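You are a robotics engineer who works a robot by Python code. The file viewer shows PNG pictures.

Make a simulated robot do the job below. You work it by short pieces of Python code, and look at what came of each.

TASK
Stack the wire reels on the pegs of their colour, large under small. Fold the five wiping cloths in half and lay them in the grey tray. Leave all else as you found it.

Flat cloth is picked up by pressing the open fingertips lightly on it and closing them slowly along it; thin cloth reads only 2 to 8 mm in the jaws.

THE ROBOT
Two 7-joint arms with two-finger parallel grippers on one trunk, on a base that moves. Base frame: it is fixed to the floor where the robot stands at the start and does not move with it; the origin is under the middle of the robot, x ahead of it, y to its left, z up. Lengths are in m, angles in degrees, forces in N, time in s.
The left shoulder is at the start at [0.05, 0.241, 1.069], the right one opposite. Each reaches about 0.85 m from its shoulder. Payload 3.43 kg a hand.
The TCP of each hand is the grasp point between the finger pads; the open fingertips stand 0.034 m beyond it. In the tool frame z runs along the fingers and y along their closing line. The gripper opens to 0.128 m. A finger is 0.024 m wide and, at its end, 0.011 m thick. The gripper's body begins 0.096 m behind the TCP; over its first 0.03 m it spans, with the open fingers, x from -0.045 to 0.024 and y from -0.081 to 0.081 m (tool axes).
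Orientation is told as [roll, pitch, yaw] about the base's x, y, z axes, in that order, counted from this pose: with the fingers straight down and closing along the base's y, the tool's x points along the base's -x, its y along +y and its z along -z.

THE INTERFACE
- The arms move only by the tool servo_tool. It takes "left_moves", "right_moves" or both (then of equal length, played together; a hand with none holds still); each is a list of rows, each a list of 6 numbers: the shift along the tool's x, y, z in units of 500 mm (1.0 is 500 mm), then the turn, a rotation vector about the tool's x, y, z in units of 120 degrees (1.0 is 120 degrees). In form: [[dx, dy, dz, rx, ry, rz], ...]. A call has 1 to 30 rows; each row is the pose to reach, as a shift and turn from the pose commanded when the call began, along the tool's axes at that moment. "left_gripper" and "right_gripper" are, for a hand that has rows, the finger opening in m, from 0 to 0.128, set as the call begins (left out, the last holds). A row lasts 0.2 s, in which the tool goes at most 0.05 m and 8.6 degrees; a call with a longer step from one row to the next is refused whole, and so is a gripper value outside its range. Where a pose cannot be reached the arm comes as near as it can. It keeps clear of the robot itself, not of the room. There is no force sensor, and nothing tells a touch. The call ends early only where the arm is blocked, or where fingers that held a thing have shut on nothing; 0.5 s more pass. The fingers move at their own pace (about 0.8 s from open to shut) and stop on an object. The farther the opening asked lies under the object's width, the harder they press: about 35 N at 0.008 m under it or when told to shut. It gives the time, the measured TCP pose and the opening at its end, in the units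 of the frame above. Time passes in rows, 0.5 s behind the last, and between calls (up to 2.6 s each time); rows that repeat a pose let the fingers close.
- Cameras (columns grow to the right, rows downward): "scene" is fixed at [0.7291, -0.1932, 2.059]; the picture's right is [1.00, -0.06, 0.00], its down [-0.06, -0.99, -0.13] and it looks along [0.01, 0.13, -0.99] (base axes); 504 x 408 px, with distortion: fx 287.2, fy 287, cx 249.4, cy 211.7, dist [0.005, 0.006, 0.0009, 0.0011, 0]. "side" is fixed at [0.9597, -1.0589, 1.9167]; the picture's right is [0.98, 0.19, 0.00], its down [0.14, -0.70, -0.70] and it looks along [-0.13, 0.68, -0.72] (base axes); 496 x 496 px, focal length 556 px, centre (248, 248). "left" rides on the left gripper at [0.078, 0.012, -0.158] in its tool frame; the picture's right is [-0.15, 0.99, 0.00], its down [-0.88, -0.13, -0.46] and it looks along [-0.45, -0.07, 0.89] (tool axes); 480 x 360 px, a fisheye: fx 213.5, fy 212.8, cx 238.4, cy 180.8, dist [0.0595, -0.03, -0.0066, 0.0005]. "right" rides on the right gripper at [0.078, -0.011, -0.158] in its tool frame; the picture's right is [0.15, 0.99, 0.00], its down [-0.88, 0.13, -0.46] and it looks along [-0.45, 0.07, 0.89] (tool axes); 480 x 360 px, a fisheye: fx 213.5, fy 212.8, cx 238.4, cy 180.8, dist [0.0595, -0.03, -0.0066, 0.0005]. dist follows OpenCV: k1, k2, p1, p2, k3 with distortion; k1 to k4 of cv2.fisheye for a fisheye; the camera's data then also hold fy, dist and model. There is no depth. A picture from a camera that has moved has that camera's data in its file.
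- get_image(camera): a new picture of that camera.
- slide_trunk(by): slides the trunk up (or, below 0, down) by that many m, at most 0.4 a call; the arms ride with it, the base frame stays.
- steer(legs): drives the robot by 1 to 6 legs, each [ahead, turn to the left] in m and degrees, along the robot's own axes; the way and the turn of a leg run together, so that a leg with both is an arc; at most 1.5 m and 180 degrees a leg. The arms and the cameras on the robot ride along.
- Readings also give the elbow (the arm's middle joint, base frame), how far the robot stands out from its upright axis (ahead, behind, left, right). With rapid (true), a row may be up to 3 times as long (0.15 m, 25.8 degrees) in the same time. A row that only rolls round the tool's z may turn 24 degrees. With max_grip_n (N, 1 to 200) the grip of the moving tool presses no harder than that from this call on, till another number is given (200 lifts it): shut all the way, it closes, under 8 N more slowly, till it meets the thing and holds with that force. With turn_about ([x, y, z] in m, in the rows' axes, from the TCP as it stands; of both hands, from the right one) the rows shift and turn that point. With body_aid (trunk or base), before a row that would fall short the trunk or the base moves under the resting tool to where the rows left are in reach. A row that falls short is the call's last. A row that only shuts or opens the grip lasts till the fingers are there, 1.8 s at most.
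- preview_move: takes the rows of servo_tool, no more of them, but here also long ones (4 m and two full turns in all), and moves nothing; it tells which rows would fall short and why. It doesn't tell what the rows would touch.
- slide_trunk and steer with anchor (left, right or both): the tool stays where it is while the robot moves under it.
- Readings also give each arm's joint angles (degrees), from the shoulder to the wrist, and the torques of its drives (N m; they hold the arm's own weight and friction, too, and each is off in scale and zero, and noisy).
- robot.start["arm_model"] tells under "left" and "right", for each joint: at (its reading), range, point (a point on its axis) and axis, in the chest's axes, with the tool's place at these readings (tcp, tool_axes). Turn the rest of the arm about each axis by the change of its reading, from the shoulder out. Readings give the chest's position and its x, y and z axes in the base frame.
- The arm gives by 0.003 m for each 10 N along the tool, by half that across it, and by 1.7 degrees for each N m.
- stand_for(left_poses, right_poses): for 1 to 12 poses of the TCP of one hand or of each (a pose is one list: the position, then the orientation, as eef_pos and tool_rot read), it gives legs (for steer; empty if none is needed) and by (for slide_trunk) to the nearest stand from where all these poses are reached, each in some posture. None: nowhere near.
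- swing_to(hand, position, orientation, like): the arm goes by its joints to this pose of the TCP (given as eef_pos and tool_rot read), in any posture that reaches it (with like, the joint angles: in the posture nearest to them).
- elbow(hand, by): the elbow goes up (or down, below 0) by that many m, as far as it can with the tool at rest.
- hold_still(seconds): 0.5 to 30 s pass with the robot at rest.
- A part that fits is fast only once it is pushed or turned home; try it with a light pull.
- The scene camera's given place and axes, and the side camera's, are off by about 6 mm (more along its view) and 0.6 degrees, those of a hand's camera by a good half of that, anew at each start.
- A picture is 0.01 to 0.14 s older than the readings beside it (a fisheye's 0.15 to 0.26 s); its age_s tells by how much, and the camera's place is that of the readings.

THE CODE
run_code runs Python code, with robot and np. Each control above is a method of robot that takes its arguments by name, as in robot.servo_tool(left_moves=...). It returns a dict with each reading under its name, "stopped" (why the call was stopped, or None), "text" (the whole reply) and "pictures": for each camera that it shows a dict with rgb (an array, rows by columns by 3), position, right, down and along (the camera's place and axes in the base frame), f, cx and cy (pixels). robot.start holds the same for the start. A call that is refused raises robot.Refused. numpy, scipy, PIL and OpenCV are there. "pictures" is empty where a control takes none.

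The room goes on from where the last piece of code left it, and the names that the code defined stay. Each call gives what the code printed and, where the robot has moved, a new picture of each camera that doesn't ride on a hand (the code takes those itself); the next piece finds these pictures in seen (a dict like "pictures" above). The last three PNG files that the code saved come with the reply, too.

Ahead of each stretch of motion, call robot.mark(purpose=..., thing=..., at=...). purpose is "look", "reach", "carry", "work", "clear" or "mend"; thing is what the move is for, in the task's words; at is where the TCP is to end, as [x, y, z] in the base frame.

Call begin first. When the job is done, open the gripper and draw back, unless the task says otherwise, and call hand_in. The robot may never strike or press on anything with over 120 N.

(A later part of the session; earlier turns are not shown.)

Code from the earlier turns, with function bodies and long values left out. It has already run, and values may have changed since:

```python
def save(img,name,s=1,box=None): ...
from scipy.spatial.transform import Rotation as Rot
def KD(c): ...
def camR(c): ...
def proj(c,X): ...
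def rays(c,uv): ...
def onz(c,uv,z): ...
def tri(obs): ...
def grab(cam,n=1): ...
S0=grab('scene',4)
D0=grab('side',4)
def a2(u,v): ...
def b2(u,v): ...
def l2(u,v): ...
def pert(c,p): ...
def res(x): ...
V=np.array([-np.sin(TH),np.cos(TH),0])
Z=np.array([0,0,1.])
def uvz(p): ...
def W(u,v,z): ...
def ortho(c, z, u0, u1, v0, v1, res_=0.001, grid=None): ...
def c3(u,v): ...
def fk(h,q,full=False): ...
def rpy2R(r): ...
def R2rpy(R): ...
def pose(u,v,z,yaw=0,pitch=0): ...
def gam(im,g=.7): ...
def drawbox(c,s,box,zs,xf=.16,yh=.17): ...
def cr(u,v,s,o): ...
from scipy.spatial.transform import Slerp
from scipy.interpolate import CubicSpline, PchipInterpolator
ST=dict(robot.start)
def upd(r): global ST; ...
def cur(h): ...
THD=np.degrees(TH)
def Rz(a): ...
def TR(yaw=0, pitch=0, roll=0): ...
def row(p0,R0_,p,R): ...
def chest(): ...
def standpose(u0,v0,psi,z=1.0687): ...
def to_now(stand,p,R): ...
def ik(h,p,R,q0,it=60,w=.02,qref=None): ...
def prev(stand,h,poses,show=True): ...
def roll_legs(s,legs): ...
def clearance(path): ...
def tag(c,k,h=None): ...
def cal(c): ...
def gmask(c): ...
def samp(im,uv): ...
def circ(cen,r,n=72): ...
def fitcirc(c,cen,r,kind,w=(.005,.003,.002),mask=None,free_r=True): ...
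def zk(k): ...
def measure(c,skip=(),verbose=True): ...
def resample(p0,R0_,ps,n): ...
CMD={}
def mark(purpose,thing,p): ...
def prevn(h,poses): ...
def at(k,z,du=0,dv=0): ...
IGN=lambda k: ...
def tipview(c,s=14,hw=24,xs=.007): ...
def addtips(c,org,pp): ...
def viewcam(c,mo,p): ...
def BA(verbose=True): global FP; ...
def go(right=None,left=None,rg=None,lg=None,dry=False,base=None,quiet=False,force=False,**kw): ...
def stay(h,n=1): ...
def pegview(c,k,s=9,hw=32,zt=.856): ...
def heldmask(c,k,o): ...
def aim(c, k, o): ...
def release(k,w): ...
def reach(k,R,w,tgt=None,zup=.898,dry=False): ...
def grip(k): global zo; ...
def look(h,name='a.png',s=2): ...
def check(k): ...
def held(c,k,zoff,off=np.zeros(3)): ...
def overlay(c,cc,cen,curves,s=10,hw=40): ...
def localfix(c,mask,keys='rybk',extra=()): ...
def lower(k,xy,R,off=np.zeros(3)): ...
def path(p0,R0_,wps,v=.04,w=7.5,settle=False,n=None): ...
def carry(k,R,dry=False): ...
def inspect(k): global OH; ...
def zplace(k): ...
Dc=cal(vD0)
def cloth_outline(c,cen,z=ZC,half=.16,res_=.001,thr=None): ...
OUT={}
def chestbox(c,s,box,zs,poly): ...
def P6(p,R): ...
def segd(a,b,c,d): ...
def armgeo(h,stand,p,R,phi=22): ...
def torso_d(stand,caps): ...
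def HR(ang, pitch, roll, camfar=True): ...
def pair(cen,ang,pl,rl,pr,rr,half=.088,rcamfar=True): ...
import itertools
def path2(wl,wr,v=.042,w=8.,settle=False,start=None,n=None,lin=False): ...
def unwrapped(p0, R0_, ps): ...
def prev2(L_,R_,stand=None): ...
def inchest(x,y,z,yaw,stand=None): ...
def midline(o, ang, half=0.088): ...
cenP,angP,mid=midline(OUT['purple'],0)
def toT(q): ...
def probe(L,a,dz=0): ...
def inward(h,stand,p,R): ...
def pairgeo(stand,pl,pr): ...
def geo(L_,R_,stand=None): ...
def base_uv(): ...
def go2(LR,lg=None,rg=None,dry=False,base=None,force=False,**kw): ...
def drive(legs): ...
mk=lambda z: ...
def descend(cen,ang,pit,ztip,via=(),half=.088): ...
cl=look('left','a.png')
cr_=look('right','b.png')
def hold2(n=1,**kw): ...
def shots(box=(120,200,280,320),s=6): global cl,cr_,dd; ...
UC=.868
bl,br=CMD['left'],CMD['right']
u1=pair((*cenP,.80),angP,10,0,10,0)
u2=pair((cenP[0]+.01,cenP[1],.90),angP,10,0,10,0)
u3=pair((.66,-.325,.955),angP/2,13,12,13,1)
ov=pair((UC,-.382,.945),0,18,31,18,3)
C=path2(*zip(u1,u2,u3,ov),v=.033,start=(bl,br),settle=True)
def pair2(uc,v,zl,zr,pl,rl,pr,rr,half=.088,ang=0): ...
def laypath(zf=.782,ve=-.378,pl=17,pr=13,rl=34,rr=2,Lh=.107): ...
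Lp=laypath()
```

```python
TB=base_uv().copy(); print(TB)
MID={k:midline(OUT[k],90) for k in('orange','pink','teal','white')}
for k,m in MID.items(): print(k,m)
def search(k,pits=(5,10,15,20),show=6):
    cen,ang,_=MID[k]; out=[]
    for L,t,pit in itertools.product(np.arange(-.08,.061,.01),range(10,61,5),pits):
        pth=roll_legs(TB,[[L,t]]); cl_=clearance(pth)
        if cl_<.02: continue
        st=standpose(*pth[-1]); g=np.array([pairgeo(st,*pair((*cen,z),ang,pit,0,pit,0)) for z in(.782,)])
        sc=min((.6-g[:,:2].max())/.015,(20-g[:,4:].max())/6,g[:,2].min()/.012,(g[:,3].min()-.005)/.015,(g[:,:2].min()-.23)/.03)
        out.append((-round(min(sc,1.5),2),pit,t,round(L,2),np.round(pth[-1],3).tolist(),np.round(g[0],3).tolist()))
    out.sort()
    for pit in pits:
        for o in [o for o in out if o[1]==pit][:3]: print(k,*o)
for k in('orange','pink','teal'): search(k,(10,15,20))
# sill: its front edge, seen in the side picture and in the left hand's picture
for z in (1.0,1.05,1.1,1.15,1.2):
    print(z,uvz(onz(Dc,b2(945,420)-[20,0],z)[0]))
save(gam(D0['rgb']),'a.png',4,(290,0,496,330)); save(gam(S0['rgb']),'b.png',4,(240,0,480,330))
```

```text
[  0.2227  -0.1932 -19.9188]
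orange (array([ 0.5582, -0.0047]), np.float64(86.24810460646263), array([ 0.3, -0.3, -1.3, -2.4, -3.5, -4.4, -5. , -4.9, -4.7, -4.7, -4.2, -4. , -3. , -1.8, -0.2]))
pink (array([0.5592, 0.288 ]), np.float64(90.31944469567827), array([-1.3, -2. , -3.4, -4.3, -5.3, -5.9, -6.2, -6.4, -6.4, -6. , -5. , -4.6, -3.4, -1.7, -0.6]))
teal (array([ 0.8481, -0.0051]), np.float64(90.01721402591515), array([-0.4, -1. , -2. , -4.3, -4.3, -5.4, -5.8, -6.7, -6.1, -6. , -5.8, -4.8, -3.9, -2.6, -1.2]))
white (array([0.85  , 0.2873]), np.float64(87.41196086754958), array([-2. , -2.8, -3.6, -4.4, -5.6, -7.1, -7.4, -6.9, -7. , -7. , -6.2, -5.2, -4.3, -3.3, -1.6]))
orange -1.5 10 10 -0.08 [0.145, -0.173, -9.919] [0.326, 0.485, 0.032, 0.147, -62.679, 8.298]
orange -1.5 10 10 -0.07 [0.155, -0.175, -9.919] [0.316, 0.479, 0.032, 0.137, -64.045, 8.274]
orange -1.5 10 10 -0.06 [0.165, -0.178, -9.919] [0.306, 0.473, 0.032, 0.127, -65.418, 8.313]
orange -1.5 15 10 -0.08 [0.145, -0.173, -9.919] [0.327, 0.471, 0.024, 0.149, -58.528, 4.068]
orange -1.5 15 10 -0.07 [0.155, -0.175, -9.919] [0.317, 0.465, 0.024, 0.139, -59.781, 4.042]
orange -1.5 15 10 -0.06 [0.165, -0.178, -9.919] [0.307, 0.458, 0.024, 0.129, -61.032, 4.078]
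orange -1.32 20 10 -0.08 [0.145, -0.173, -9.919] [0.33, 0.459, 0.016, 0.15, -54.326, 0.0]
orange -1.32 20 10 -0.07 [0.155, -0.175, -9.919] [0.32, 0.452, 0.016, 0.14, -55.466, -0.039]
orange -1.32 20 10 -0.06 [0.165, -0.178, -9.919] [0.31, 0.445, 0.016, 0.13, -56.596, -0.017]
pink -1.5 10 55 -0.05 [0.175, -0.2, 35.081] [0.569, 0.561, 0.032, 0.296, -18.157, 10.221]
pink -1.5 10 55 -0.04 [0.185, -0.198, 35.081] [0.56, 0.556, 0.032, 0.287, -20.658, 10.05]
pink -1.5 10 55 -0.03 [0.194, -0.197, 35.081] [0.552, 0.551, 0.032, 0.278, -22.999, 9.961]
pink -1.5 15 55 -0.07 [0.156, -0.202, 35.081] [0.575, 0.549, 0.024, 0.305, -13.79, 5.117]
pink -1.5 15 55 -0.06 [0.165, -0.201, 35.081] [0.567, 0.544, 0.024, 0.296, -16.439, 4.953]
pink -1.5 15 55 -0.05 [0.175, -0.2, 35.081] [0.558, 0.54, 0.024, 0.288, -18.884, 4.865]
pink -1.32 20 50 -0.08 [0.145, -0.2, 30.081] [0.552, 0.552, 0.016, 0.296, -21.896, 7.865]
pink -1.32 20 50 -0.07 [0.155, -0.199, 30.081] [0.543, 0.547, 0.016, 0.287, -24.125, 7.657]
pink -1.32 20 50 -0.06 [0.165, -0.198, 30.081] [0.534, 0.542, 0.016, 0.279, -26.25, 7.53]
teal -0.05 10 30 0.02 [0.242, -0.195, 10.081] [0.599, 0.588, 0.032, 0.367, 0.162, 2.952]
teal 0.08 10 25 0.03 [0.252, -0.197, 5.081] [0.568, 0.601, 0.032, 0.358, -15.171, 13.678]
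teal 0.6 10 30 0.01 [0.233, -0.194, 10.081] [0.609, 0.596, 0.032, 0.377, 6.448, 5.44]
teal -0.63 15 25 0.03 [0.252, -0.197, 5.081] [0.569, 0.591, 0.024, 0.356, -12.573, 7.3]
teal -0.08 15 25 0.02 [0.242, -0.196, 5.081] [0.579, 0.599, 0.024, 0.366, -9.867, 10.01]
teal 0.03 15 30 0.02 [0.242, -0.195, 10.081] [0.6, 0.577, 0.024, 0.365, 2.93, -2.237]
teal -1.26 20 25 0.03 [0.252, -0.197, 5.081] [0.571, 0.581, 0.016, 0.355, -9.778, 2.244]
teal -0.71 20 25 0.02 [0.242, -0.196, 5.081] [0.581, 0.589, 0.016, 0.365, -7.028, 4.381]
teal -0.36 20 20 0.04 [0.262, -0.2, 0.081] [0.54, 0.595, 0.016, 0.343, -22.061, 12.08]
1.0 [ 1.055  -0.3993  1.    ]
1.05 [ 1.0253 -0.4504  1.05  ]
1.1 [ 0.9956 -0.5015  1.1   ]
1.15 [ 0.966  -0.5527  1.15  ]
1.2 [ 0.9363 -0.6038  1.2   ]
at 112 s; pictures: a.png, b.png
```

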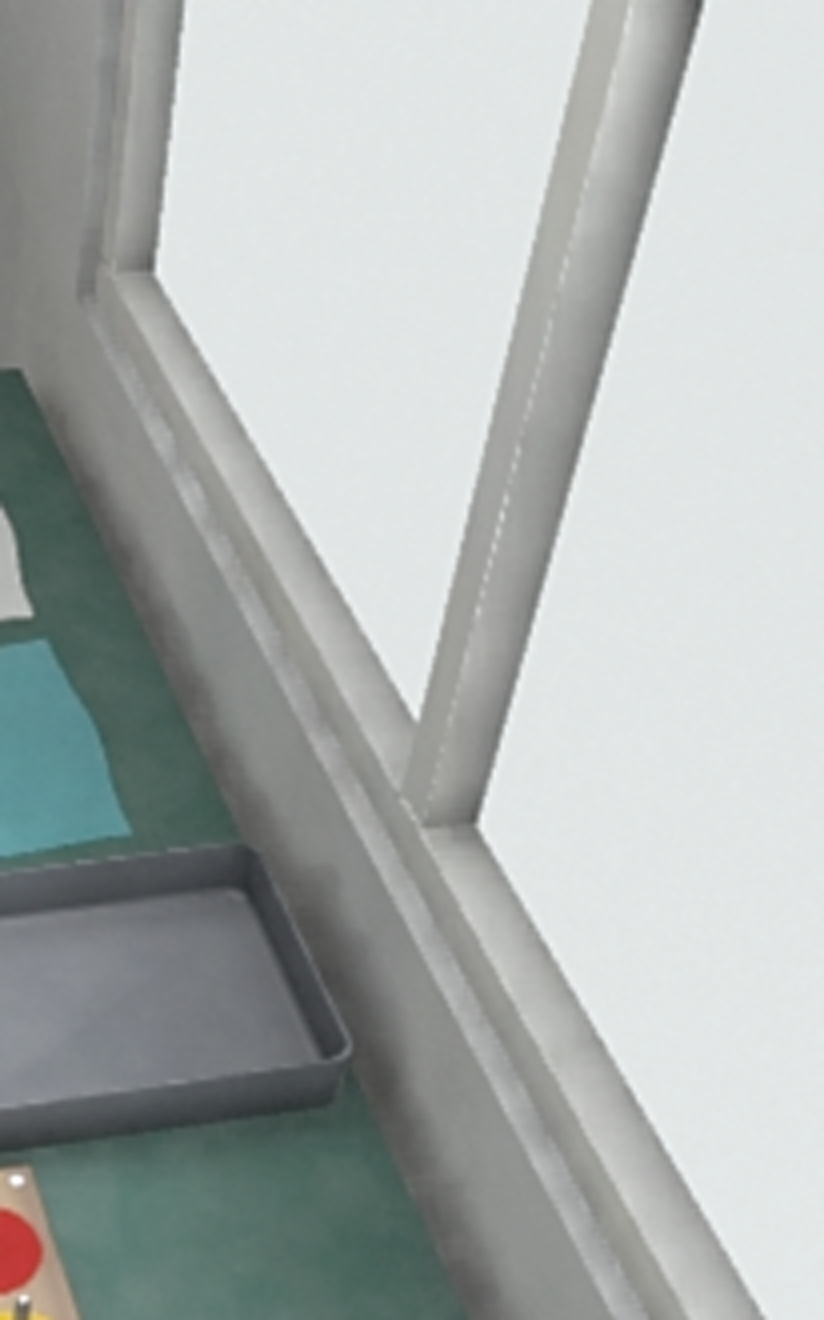

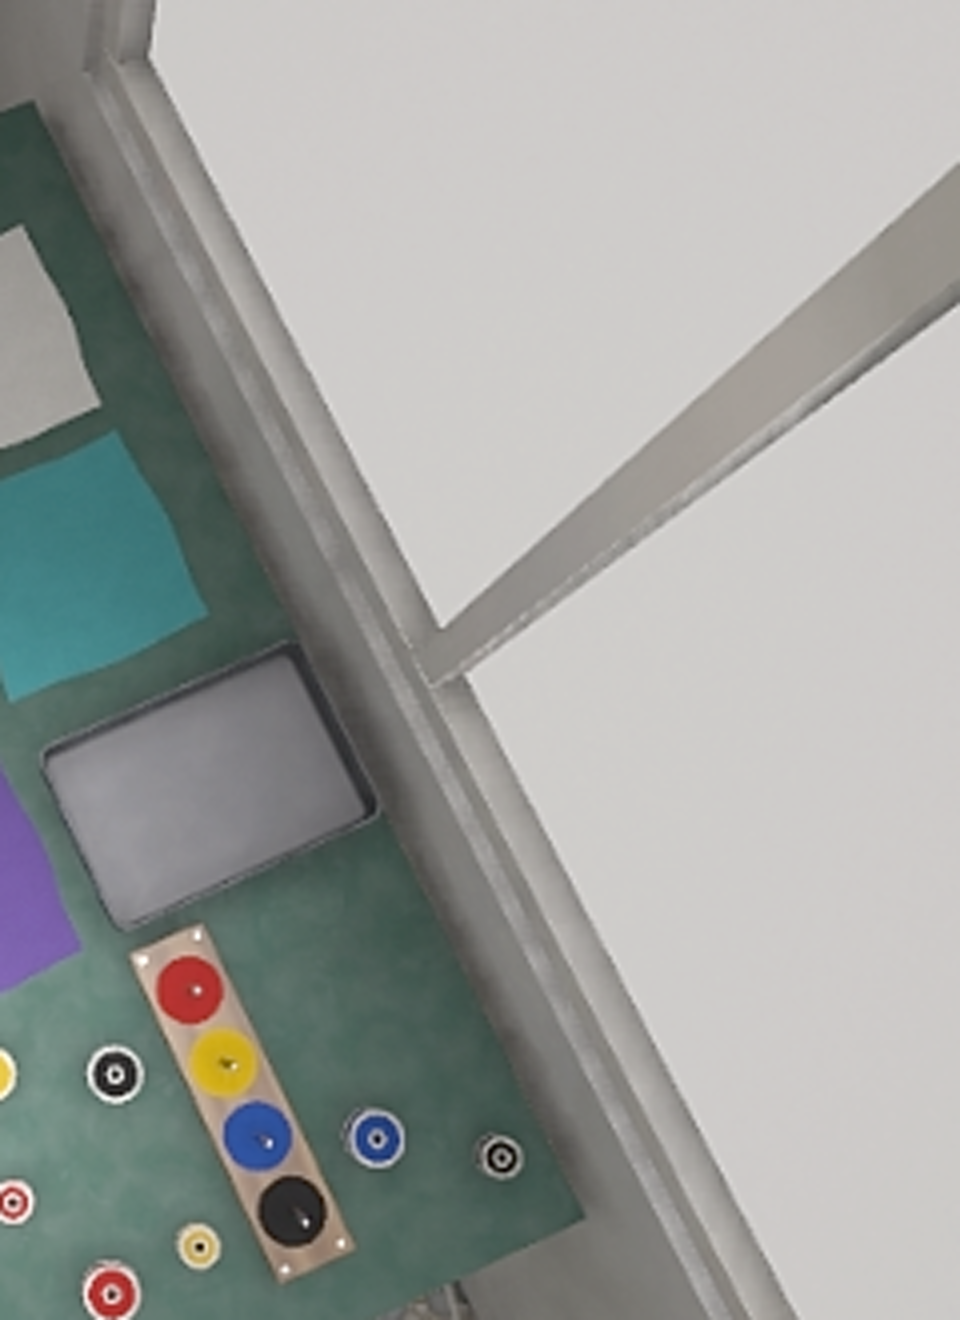

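```python
def move_between(q,sa,sb): M=sb[1]@sa[1].T; return sb[0]+M@(q[0]-sa[0]),M@q[1]
def mv2(pr_,sa,sb): return tuple(move_between(q,sa,sb) for q in pr_)
def mid2(a,b,f,z=None):
    out=[]
    for (p0,R0_),(p1,R1_) in zip(a,b): out.append([p0+(p1-p0)*f,Slerp([0,1],Rot.from_matrix([R0_,R1_]))(f).as_matrix()])
    return out
def tips(pr_): return [p+.034*R[:,2] for p,R in pr_]
def unpair(pr_):
    # centre, heading, half length and the leans of a pair of poses
    tl,tr=[uvz(t) for t in tips(pr_)]; d_=tl-tr; ang=np.degrees(np.arctan2(d_[1],d_[0])); le=[]
    for p,R in pr_:
        zt=Rz(-THD-ang)@R[:,2]; le+=[np.degrees(np.arcsin(zt[0])),np.degrees(np.arctan2(-zt[1],-zt[2]))]
    return np.r_[(tl+tr)/2,ang,le,np.hypot(*d_[:2])/2]
def frompar(x_): return pair(x_[:3],x_[3],*x_[4:8],x_[8])
def parpath(pars,v=.036,w=7.6,settle=False,start=None,pre=()):
    # the two hands keep their spacing while the pair's centre, heading and leans run through these values
    X=np.array(pars); d_=[max(np.linalg.norm(b[:3]-a[:3])/v,abs(b[3]-a[3])/w,.3) for a,b in zip(X,X[1:])]
    t=np.r_[0,np.cumsum(d_)]; sp=PchipInterpolator(t,X); W_=[frompar(sp(s)) for s in np.linspace(0,t[-1],40)[1:]]
    return path2(*zip(*(list(pre)+W_)),v=v+.006,w=w+.4,settle=settle,start=start,lin=True)
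PL,PR=14,13
def plan_out(k,leg,start=None,zf=.782):
    # from the tray to the ready pose for cloth k
    start=start or (cur('left'),cur('right')); here=chest(); nxt=standpose(*roll_legs(base_uv(),leg)[-1]); cen,ang,_=MID[k]
    ready=unpair(mv2(pair((*cen,.87),ang,PL,0,PR,0),nxt,here))
    x0=unpair(start); w1=[(p+.012*V+.005*Z,R) for p,R in start]
    x2=x0+[0,.018,.035,0,0,-2,0,-2,0]; x3=.7*x0+.3*ready; x3[2]=.885
    return parpath([unpair(w1),x2,x3,ready],start=start,pre=[w1]),nxt
def over_tray(): return np.array([UC,-.382,.945,0,17,31,14,2,.088])
def plan_back(start,here,nxt):
    x0=unpair(start); xo=over_tray()+[-.03,.01,.012,0,-1,-5,-1,0,0]; xe=unpair(mv2(frompar(xo),nxt,here))
    x1=x0.copy(); x1[2]=.81; x2=x0+.06*(xe-x0); x2[2]=.90; x3=x0+.4*(xe-x0); x3[2]=.955
    return parpath([x0,x1,x2,x3,xe],start=start,v=.03)
def thin(LR,k=3): return [list(a[k-1::k])+[a[-1]] for a in LR]
def preview_cycle(k,leg):
    O,nxt=plan_out(k,leg); geo(*O); cen,ang,_=MID[k]; pin=pair((*cen,.783),ang,PL,0,PR,0); geo([pin[0]],[pin[1]],nxt)
    Bk=plan_back(pin,nxt,chest()); geo(*Bk,nxt)
    a=thin(O); b=thin(Bk)
    prev2(a[0]+[to_now(nxt,*q) for q in [pin[0]]+b[0]],a[1]+[to_now(nxt,*q) for q in [pin[1]]+b[1]])
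for leg in ([[-.005,25]],[[-.005,32]],[[-.005,38]]):
    print(leg,clearance(roll_legs(base_uv(),leg))); preview_cycle('orange',leg)
```

```text
[[-0.005, 25]] 0.02468931302673566
n 11 reach L 0.543 R 0.563, gap arms 0.021 (row 9), torso 0.094, inward L -34 R 17
n 1 reach L 0.316 R 0.379, gap arms 0.023 (row 1), torso 0.094, inward L -46 R -9
n 15 reach L 0.583 R 0.529, gap arms 0.021 (row 6), torso 0.094, inward L -9 R -3
every row is in reach
[[-0.005, 32]] 0.02495381237052552
n 11 reach L 0.543 R 0.563, gap arms 0.021 (row 9), torso 0.098, inward L -34 R 18
n 1 reach L 0.346 R 0.353, gap arms 0.023 (row 1), torso 0.098, inward L -36 R -17
n 14 reach L 0.583 R 0.529, gap arms 0.021 (row 6), torso 0.098, inward L -9 R -3
every row is in reach
[[-0.005, 38]] 0.025181613821435356
n 10 reach L 0.543 R 0.563, gap arms 0.021 (row 8), torso 0.097, inward L -28 R 18
n 1 reach L 0.371 R 0.329, gap arms 0.023 (row 1), torso 0.097, inward L -28 R -24
n 13 reach L 0.583 R 0.529, gap arms 0.021 (row 6), torso 0.097, inward L -9 R -3
every row is in reach
at 112 s; pictures: scene, side
```

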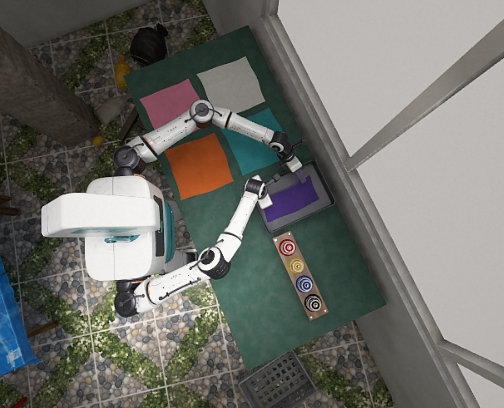

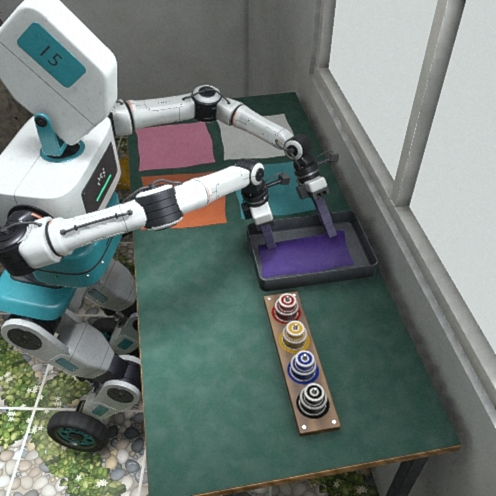

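```python
mark('clear','purple wiping cloth',cur('right')[0]); hold2(1,left_gripper=.018,right_gripper=.022)
leg=[[0,33]]; O,nxt=plan_out('orange',leg); print(np.round([uvz(t) for a in zip(*O) for t in tips(a)],3).reshape(-1,6))
mark('clear','purple wiping cloth',O[1][-1][0]); go2(O)
def trayview(z=.786):
    s_=tag(grab('scene',3),'S'); d_=tag(grab('side',3),'D')
    save(np.hstack([gam(ortho(cal(c_),z,.70,1.06,-.44,-.18,.0005,.05)) for c_ in(s_,d_)]),'c.png'); return s_,d_
trayview();
```

```text
left tip [ 0.9561 -0.2643  0.8   ] off cmd mm [ 0.3 -0.2 -0.1] w 0.0182
right tip [ 0.7793 -0.2643  0.7935] off cmd mm [-0.8 -0.2 -0.5] w 0.0224
t 112.8 None
[[ 0.956 -0.25   0.81   0.779 -0.25   0.809]
 [ 0.951 -0.245  0.845  0.775 -0.248  0.845]
 [ 0.924 -0.239  0.869  0.748 -0.259  0.869]
 [ 0.89  -0.23   0.883  0.718 -0.27   0.883]
 [ 0.854 -0.22   0.885  0.688 -0.28   0.885]
 [ 0.819 -0.208  0.885  0.661 -0.286  0.885]
 [ 0.783 -0.195  0.884  0.634 -0.29   0.884]
 [ 0.747 -0.182  0.881  0.61  -0.292  0.881]
 [ 0.711 -0.167  0.878  0.586 -0.291  0.878]
 [ 0.674 -0.153  0.873  0.563 -0.289  0.873]
 [ 0.659 -0.147  0.871  0.554 -0.288  0.871]]
left tip [ 0.6595 -0.1478  0.8699] err mm [ 0.1 -0.5 -1. ] deg 0.3 w 0.0182 q [118.8, 36.2, -110.2, 117.7, -77.8, 89.7, 149.5]
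right tip [ 0.5538 -0.2884  0.871 ] err mm [-0.3 -0.1  0.1] deg 0.3 w 0.0224 q [107.5, 21.3, -94.0, 117.7, -79.6, 72.5, 22.7]
at 116 s; pictures: scene, side, c.png
```

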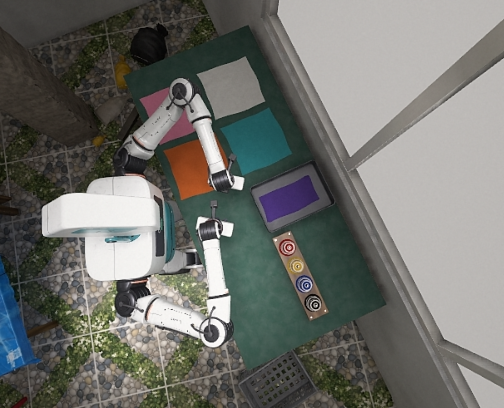

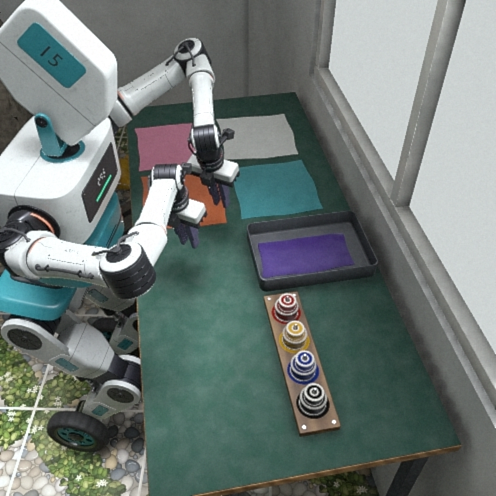

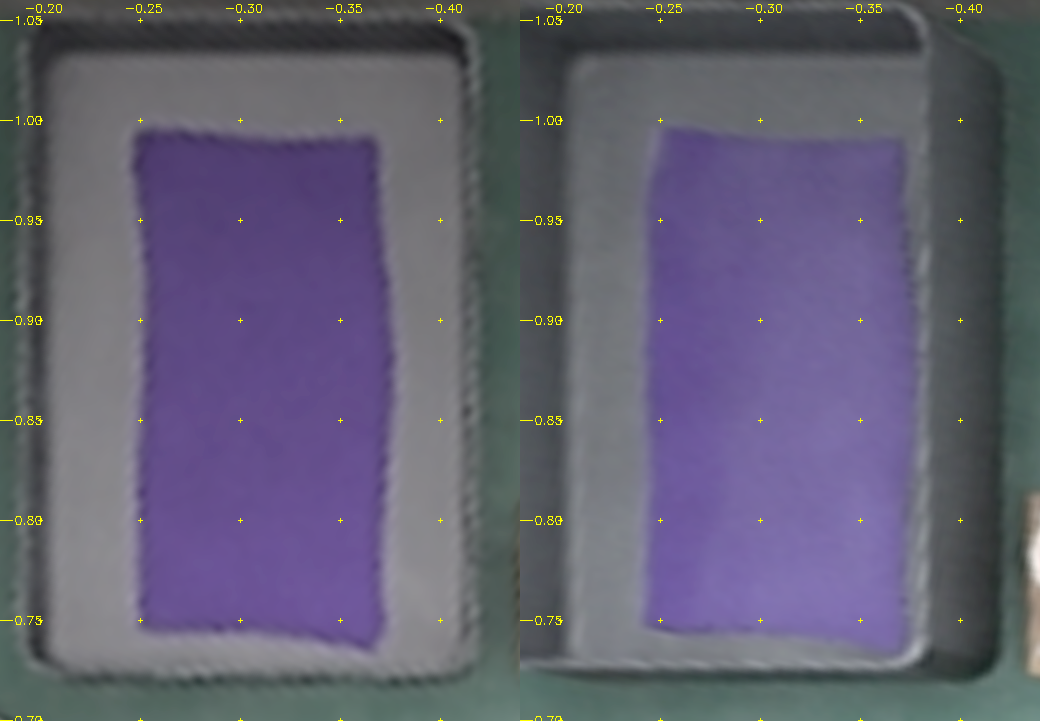

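```python
def to_cloth(k,leg,ztip=.7826):
    cen,ang,_=MID[k]; pin=pair((*cen,ztip),ang,PL,0,PR,0)
    mark('reach',k+' wiping cloth',pin[1][0])
    if leg: drive(leg)
    P=lambda z: pair((*cen,z),ang,PL,0,PR,0)
    a,b=P(ztip+.04),P(ztip+.009)
    L_,R_=path2([a[0],b[0]],[a[1],b[1]],v=.035)
    for dz in(.003,0): q=P(ztip+dz); L_.append(q[0]); R_.append(q[1])
    geo(L_,R_); go2((L_,R_),lg=.048,rg=.048)
to_cloth('orange',leg); shots((110,130,270,270),6)
```

```text
legs [[0, 33]] clearance 0.025 aim [ 0.2228 -0.1933 13.0812]
at [ 0.2227 -0.193  13.04  ] z 1.0688 t 118.2 None {}
n 6 reach L 0.347 R 0.348, gap arms 0.023 (row 1), torso 0.093, inward L -35 R -17
left tip [0.5637 0.0832 0.784 ] err mm [-0.4  0.   1.4] deg 0.2 w 0.0482 q [109.1, 34.8, -116.0, 118.9, -89.6, 82.3, 154.2]
right tip [ 0.5524 -0.0923  0.7844] err mm [-0.1  0.1  1.8] deg 0.3 w 0.0482 q [98.8, 19.9, -102.6, 118.8, -93.4, 65.8, 26.3]
at 120 s; pictures: scene, side, a.png, b.png, c.png
```

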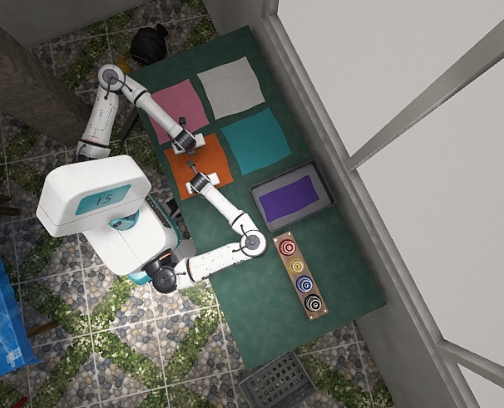

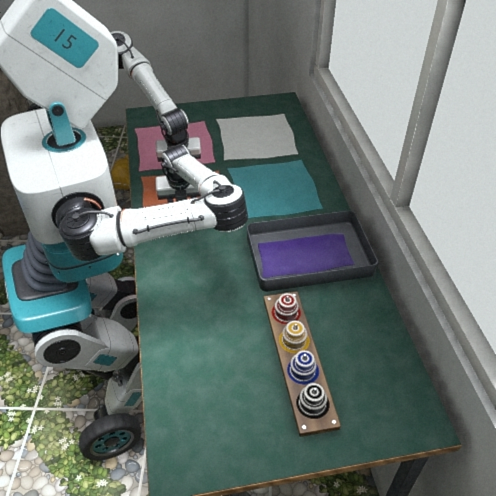

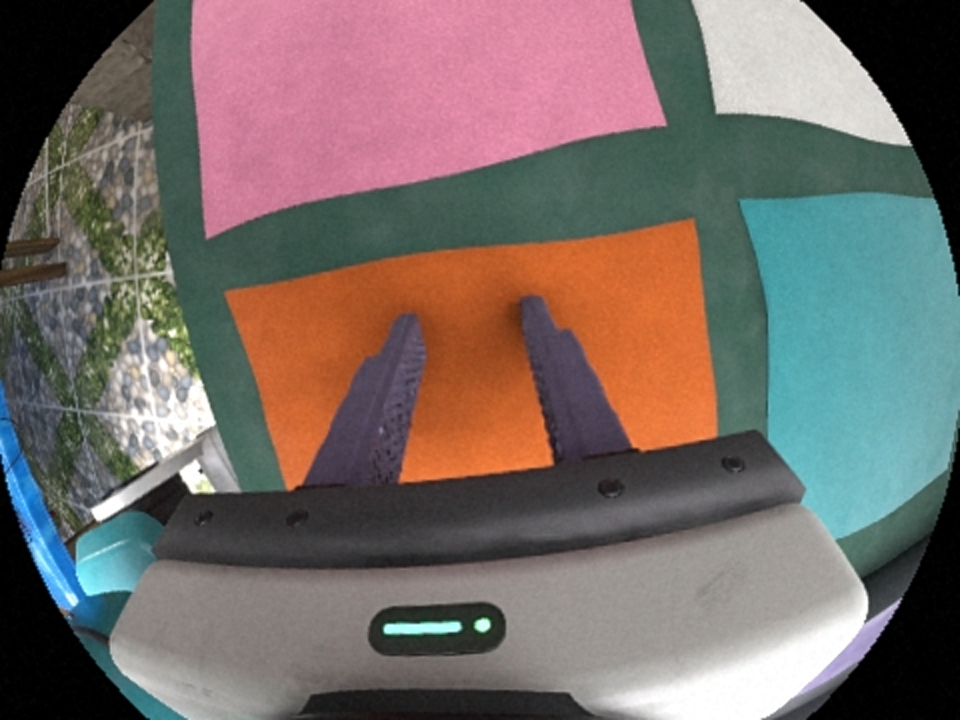

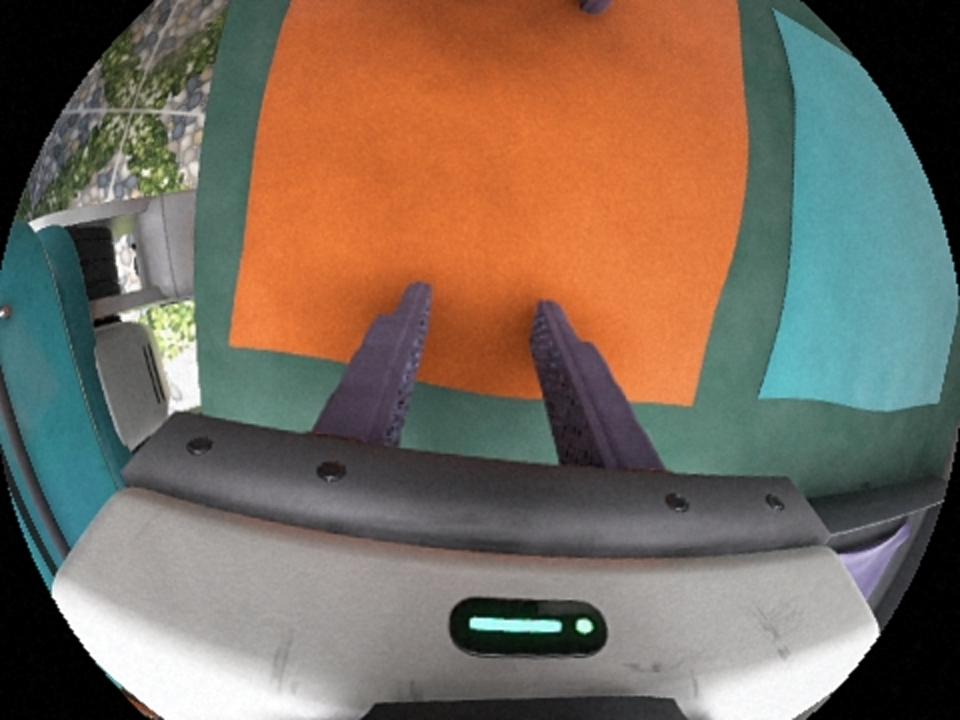

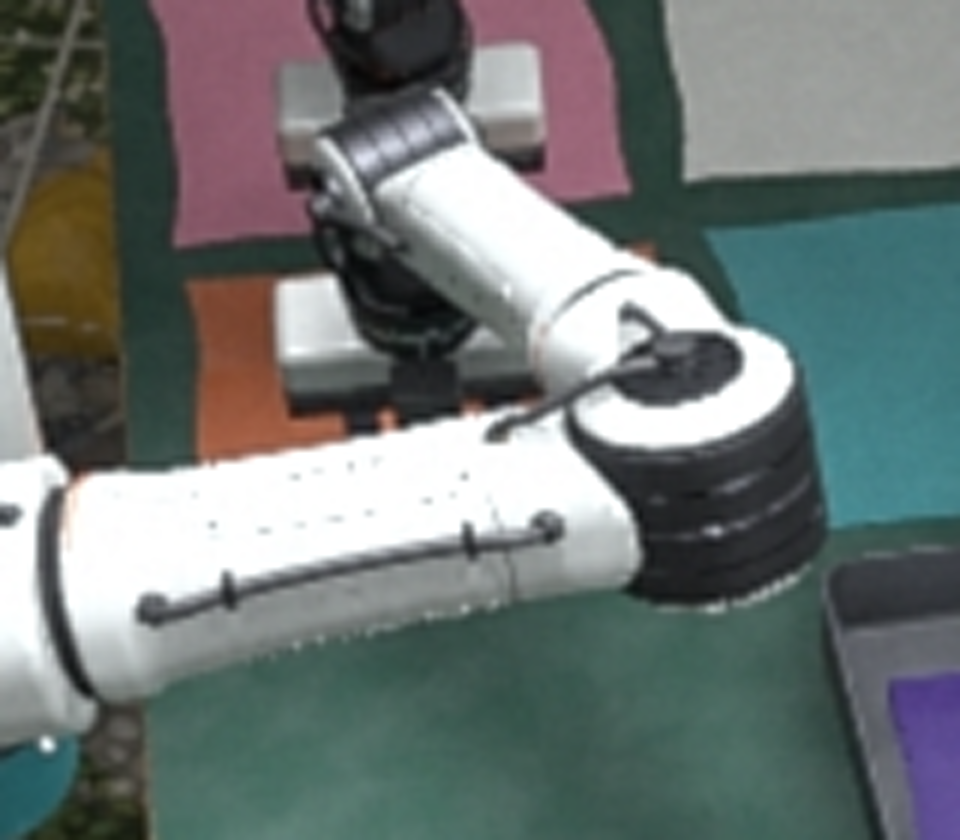

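```python
def pinch(k,n=11):
    mark('work',k+' wiping cloth',cur('right')[0]); hold2(n,left_gripper=0.,right_gripper=0.,max_grip_n=7.9)
pinch('orange'); cl=look('left','a.png'); cr_=look('right','b.png')
```

```text
left tip [0.5633 0.083  0.7839] off cmd mm [-0.7  0.   1.3] w 0.0023
right tip [ 0.5523 -0.0916  0.7844] off cmd mm [-0.4  0.8  1.8] w 0.0026
t 125.6 None
at 126 s; pictures: scene, side, a.png, b.png
```

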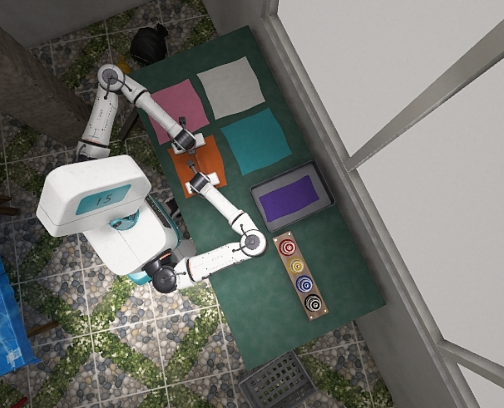

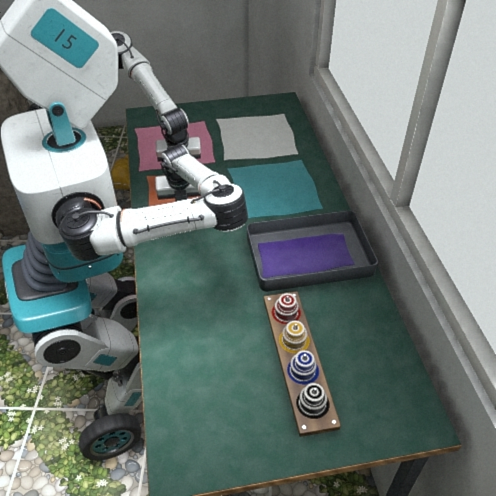

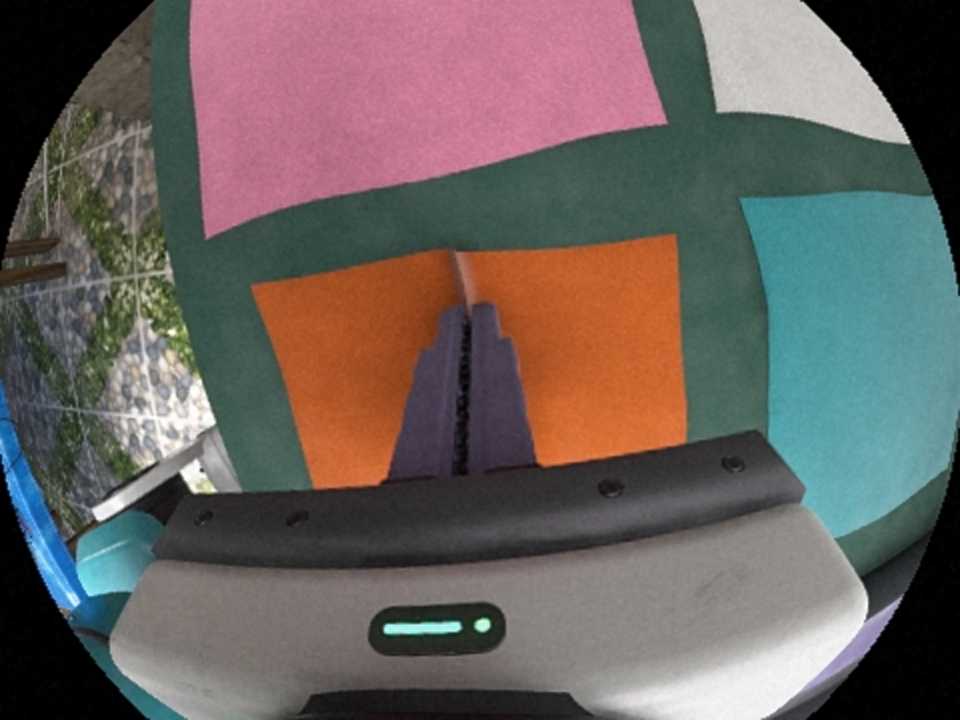

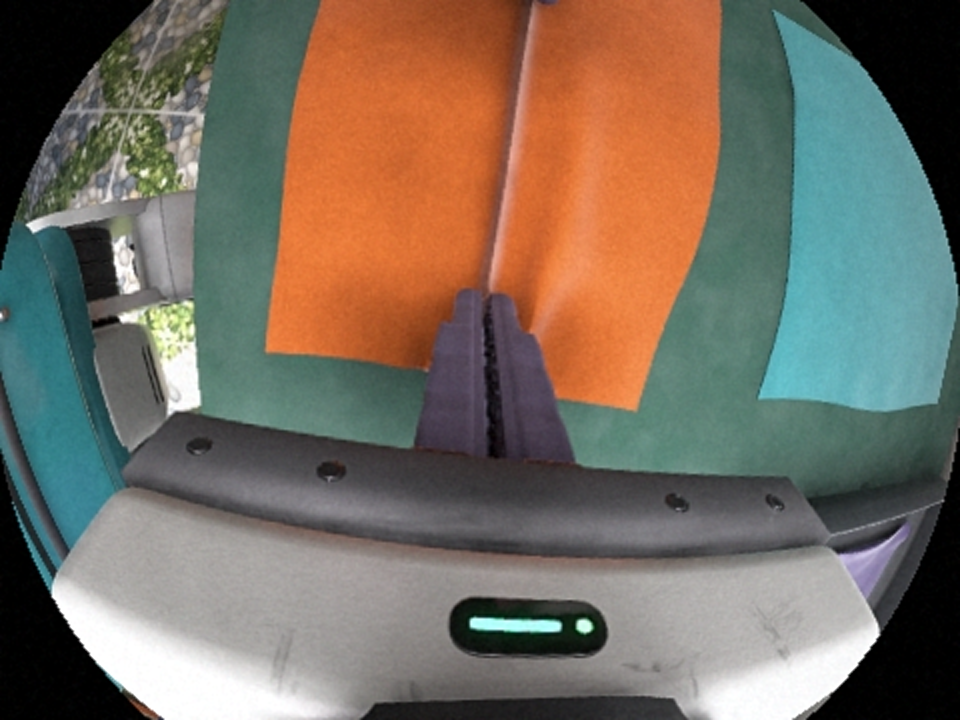

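```python
for c_,pp in ((cl,[(226,291),(695,218),(251,284),(676,234)]),(cr_,[(230,345),(694,406),(266,352),(637,410)])):
    print([uvz(onz(cal(c_),l2(*q),.7805)[0])[:2] for q in pp])
save(gam(ortho(cal(cr_),.7805,.41,.72,-.16,.15,.0004,.05)),'a.png'); save(cr_['rgb'],'b.png',6,(170,90,330,230))
```

```text
[array([0.4346, 0.1308]), array([0.6844, 0.1138]), array([0.4517, 0.1301]), array([0.6721, 0.1072])]
[array([ 0.4229, -0.116 ]), array([ 0.675 , -0.1326]), array([ 0.4442, -0.1184]), array([ 0.6398, -0.1363])]
at 126 s; pictures: a.png, b.png
```

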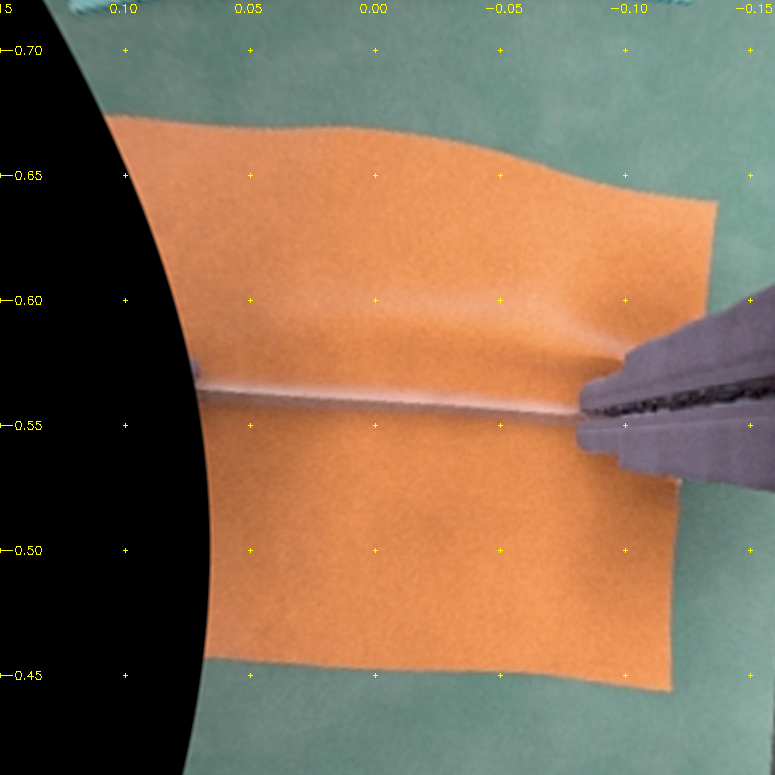

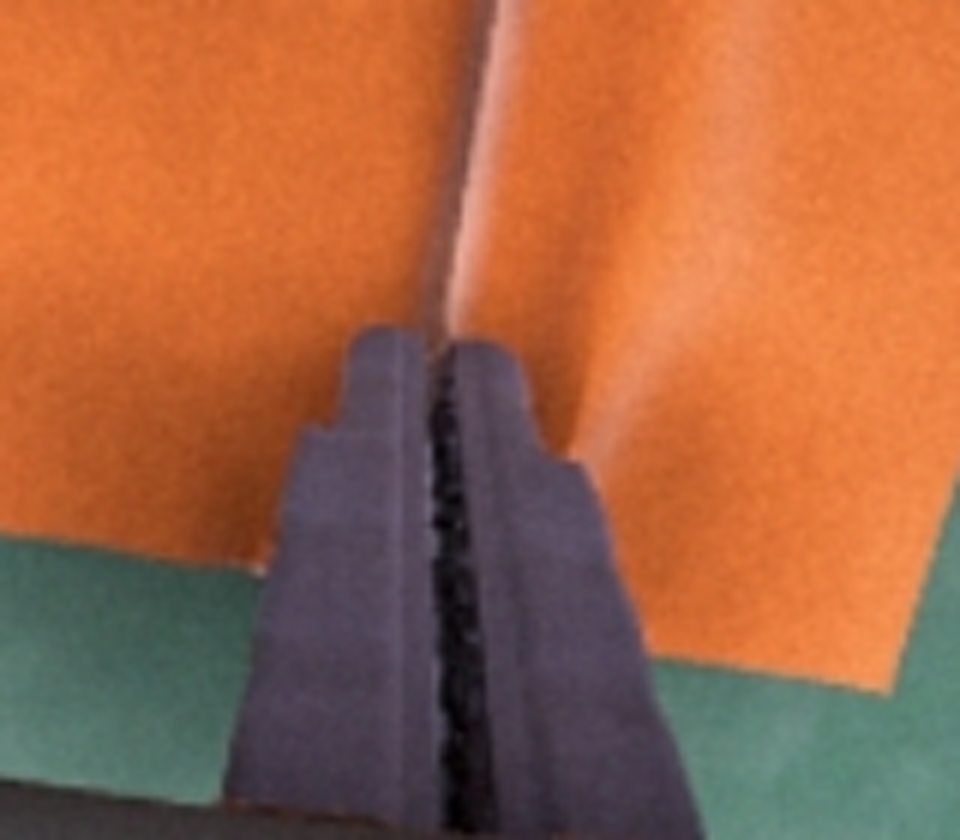

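```python
def to_tray(k,leg):
    here=chest(); nxt=standpose(*roll_legs(base_uv(),leg)[-1]); st=(CMD['left'],CMD['right'])
    Bk=plan_back(st,here,nxt); geo(*Bk)
    mark('work',k+' wiping cloth',Bk[1][-1][0]); go2(Bk,base={'left':st[0],'right':st[1]},max_grip_n=20)
    mark('carry',k+' wiping cloth',pair((UC,-.265,.80),0,17,34,13,2)[1][0]); drive(leg)
    print(unpair((cur('left'),cur('right'))),ST['left_gripper_width'],ST['right_gripper_width'])
to_tray('orange',[[0,-33]]); shots((200,150,400,310),5)
```

```text
n 14 reach L 0.583 R 0.530, gap arms 0.021 (row 6), torso 0.093, inward L -9 R -2
left tip [0.9087 0.0399 0.9564] err mm [-1.  -0.2 -1. ] deg 0.1 w 0.0023 q [102.9, 12.5, -91.7, 43.1, -79.1, 69.9, 54.5]
right tip [ 0.7622 -0.0555  0.9571] err mm [ 0.   0.3 -0.3] deg 0.0 w 0.0023 q [114.0, 5.6, -98.5, 67.3, -75.7, 85.4, 40.7]
legs [[0, -33]] clearance 0.023 aim [  0.2228  -0.1932 -19.9393]
at [  0.2228  -0.1933 -19.8558] z 1.0679 t 131.5 None {}
[ 0.8383 -0.3708  0.9574  0.0913 15.969  25.8884 13.1088  2.0437  0.0875] 0.0023 0.0023
at 134 s; pictures: scene, side, a.png, b.png, c.png
```

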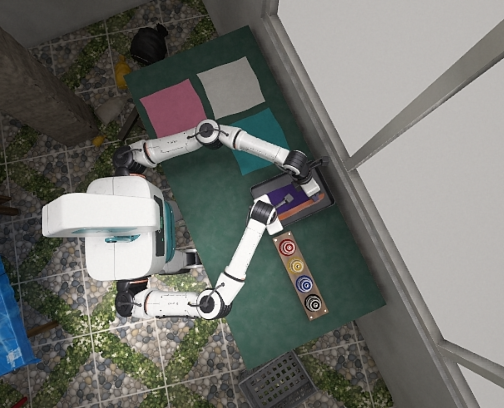

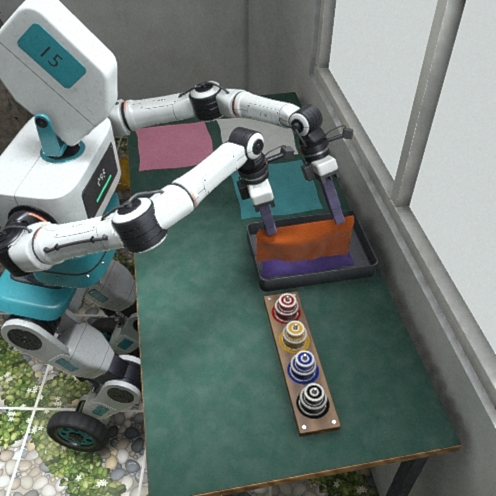

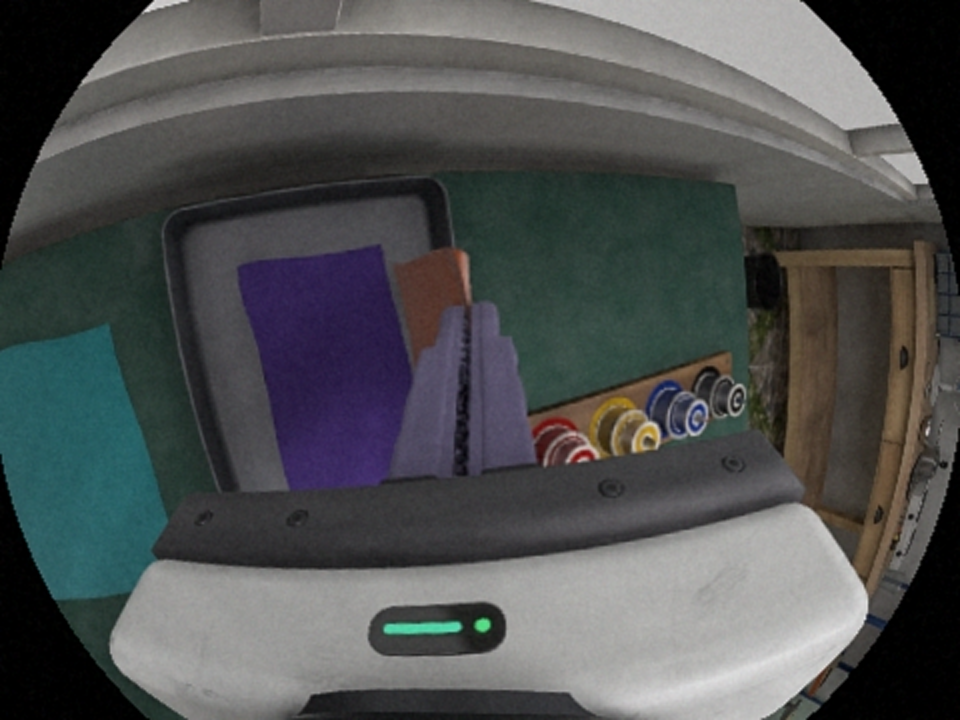

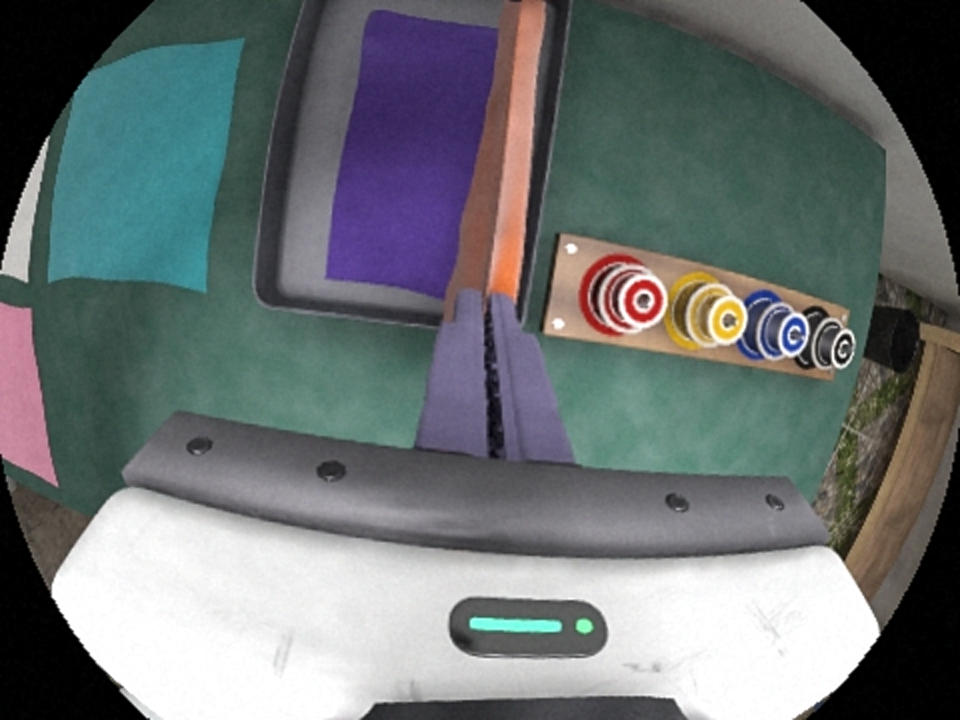

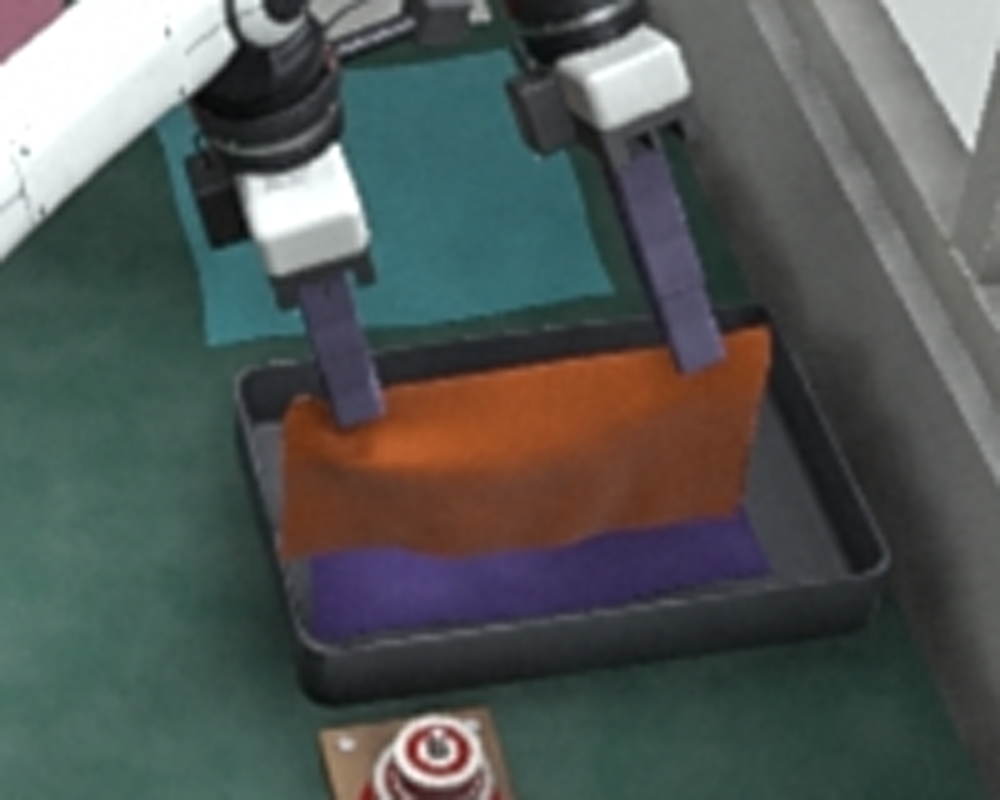

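```python
def laypath(ze,zf,ve,pl=16,pr=13,rl=34,rr=2,Lh=.106):
    zt=ze+Lh; zm=(ze+zf)/2
    W_=[pair2(UC,ve,zt+.035,zt+.035,pl,rl-3,pr,rr),pair2(UC,ve+.002,zt+.010,zt+.010,pl,rl-2,pr,rr),pair2(UC,ve+.016,zt-.007,zt-.007,pl,rl-1,pr,rr),pair2(UC,ve+.043,zt-.028,zt-.028,pl,rl,pr,rr),
        pair2(UC,ve+.078,zm+.044,zm+.044,pl,rl,pr,rr),pair2(UC,ve+.102,zf+.022,zf+.018,pl,rl,pr,rr),pair2(UC,ve+.113,zf+.016,zf+.009,pl,rl,pr,rr)]
    return path2(*zip(*W_),v=.02,settle=True)
Lp=laypath(.786,.797,-.385); geo(*Lp); go2(Lp); shots((220,170,400,310),6)
```

```text
n 14 reach L 0.599 R 0.559, gap arms 0.050 (row 1), torso 0.284, inward L -4 R 15
left tip [ 0.9556 -0.2718  0.8129] err mm [-0.4  0.4 -0.2] deg 0.3 w 0.0023 q [85.4, 33.9, -89.1, 59.1, -78.6, 51.5, 44.7]
right tip [ 0.781  -0.2717  0.806 ] err mm [ 0.8  0.3 -0. ] deg 0.2 w 0.0023 q [98.8, -12.1, -105.2, 55.1, -84.2, 73.5, 47.0]
at 137 s; pictures: scene, side, a.png, b.png, c.png
```

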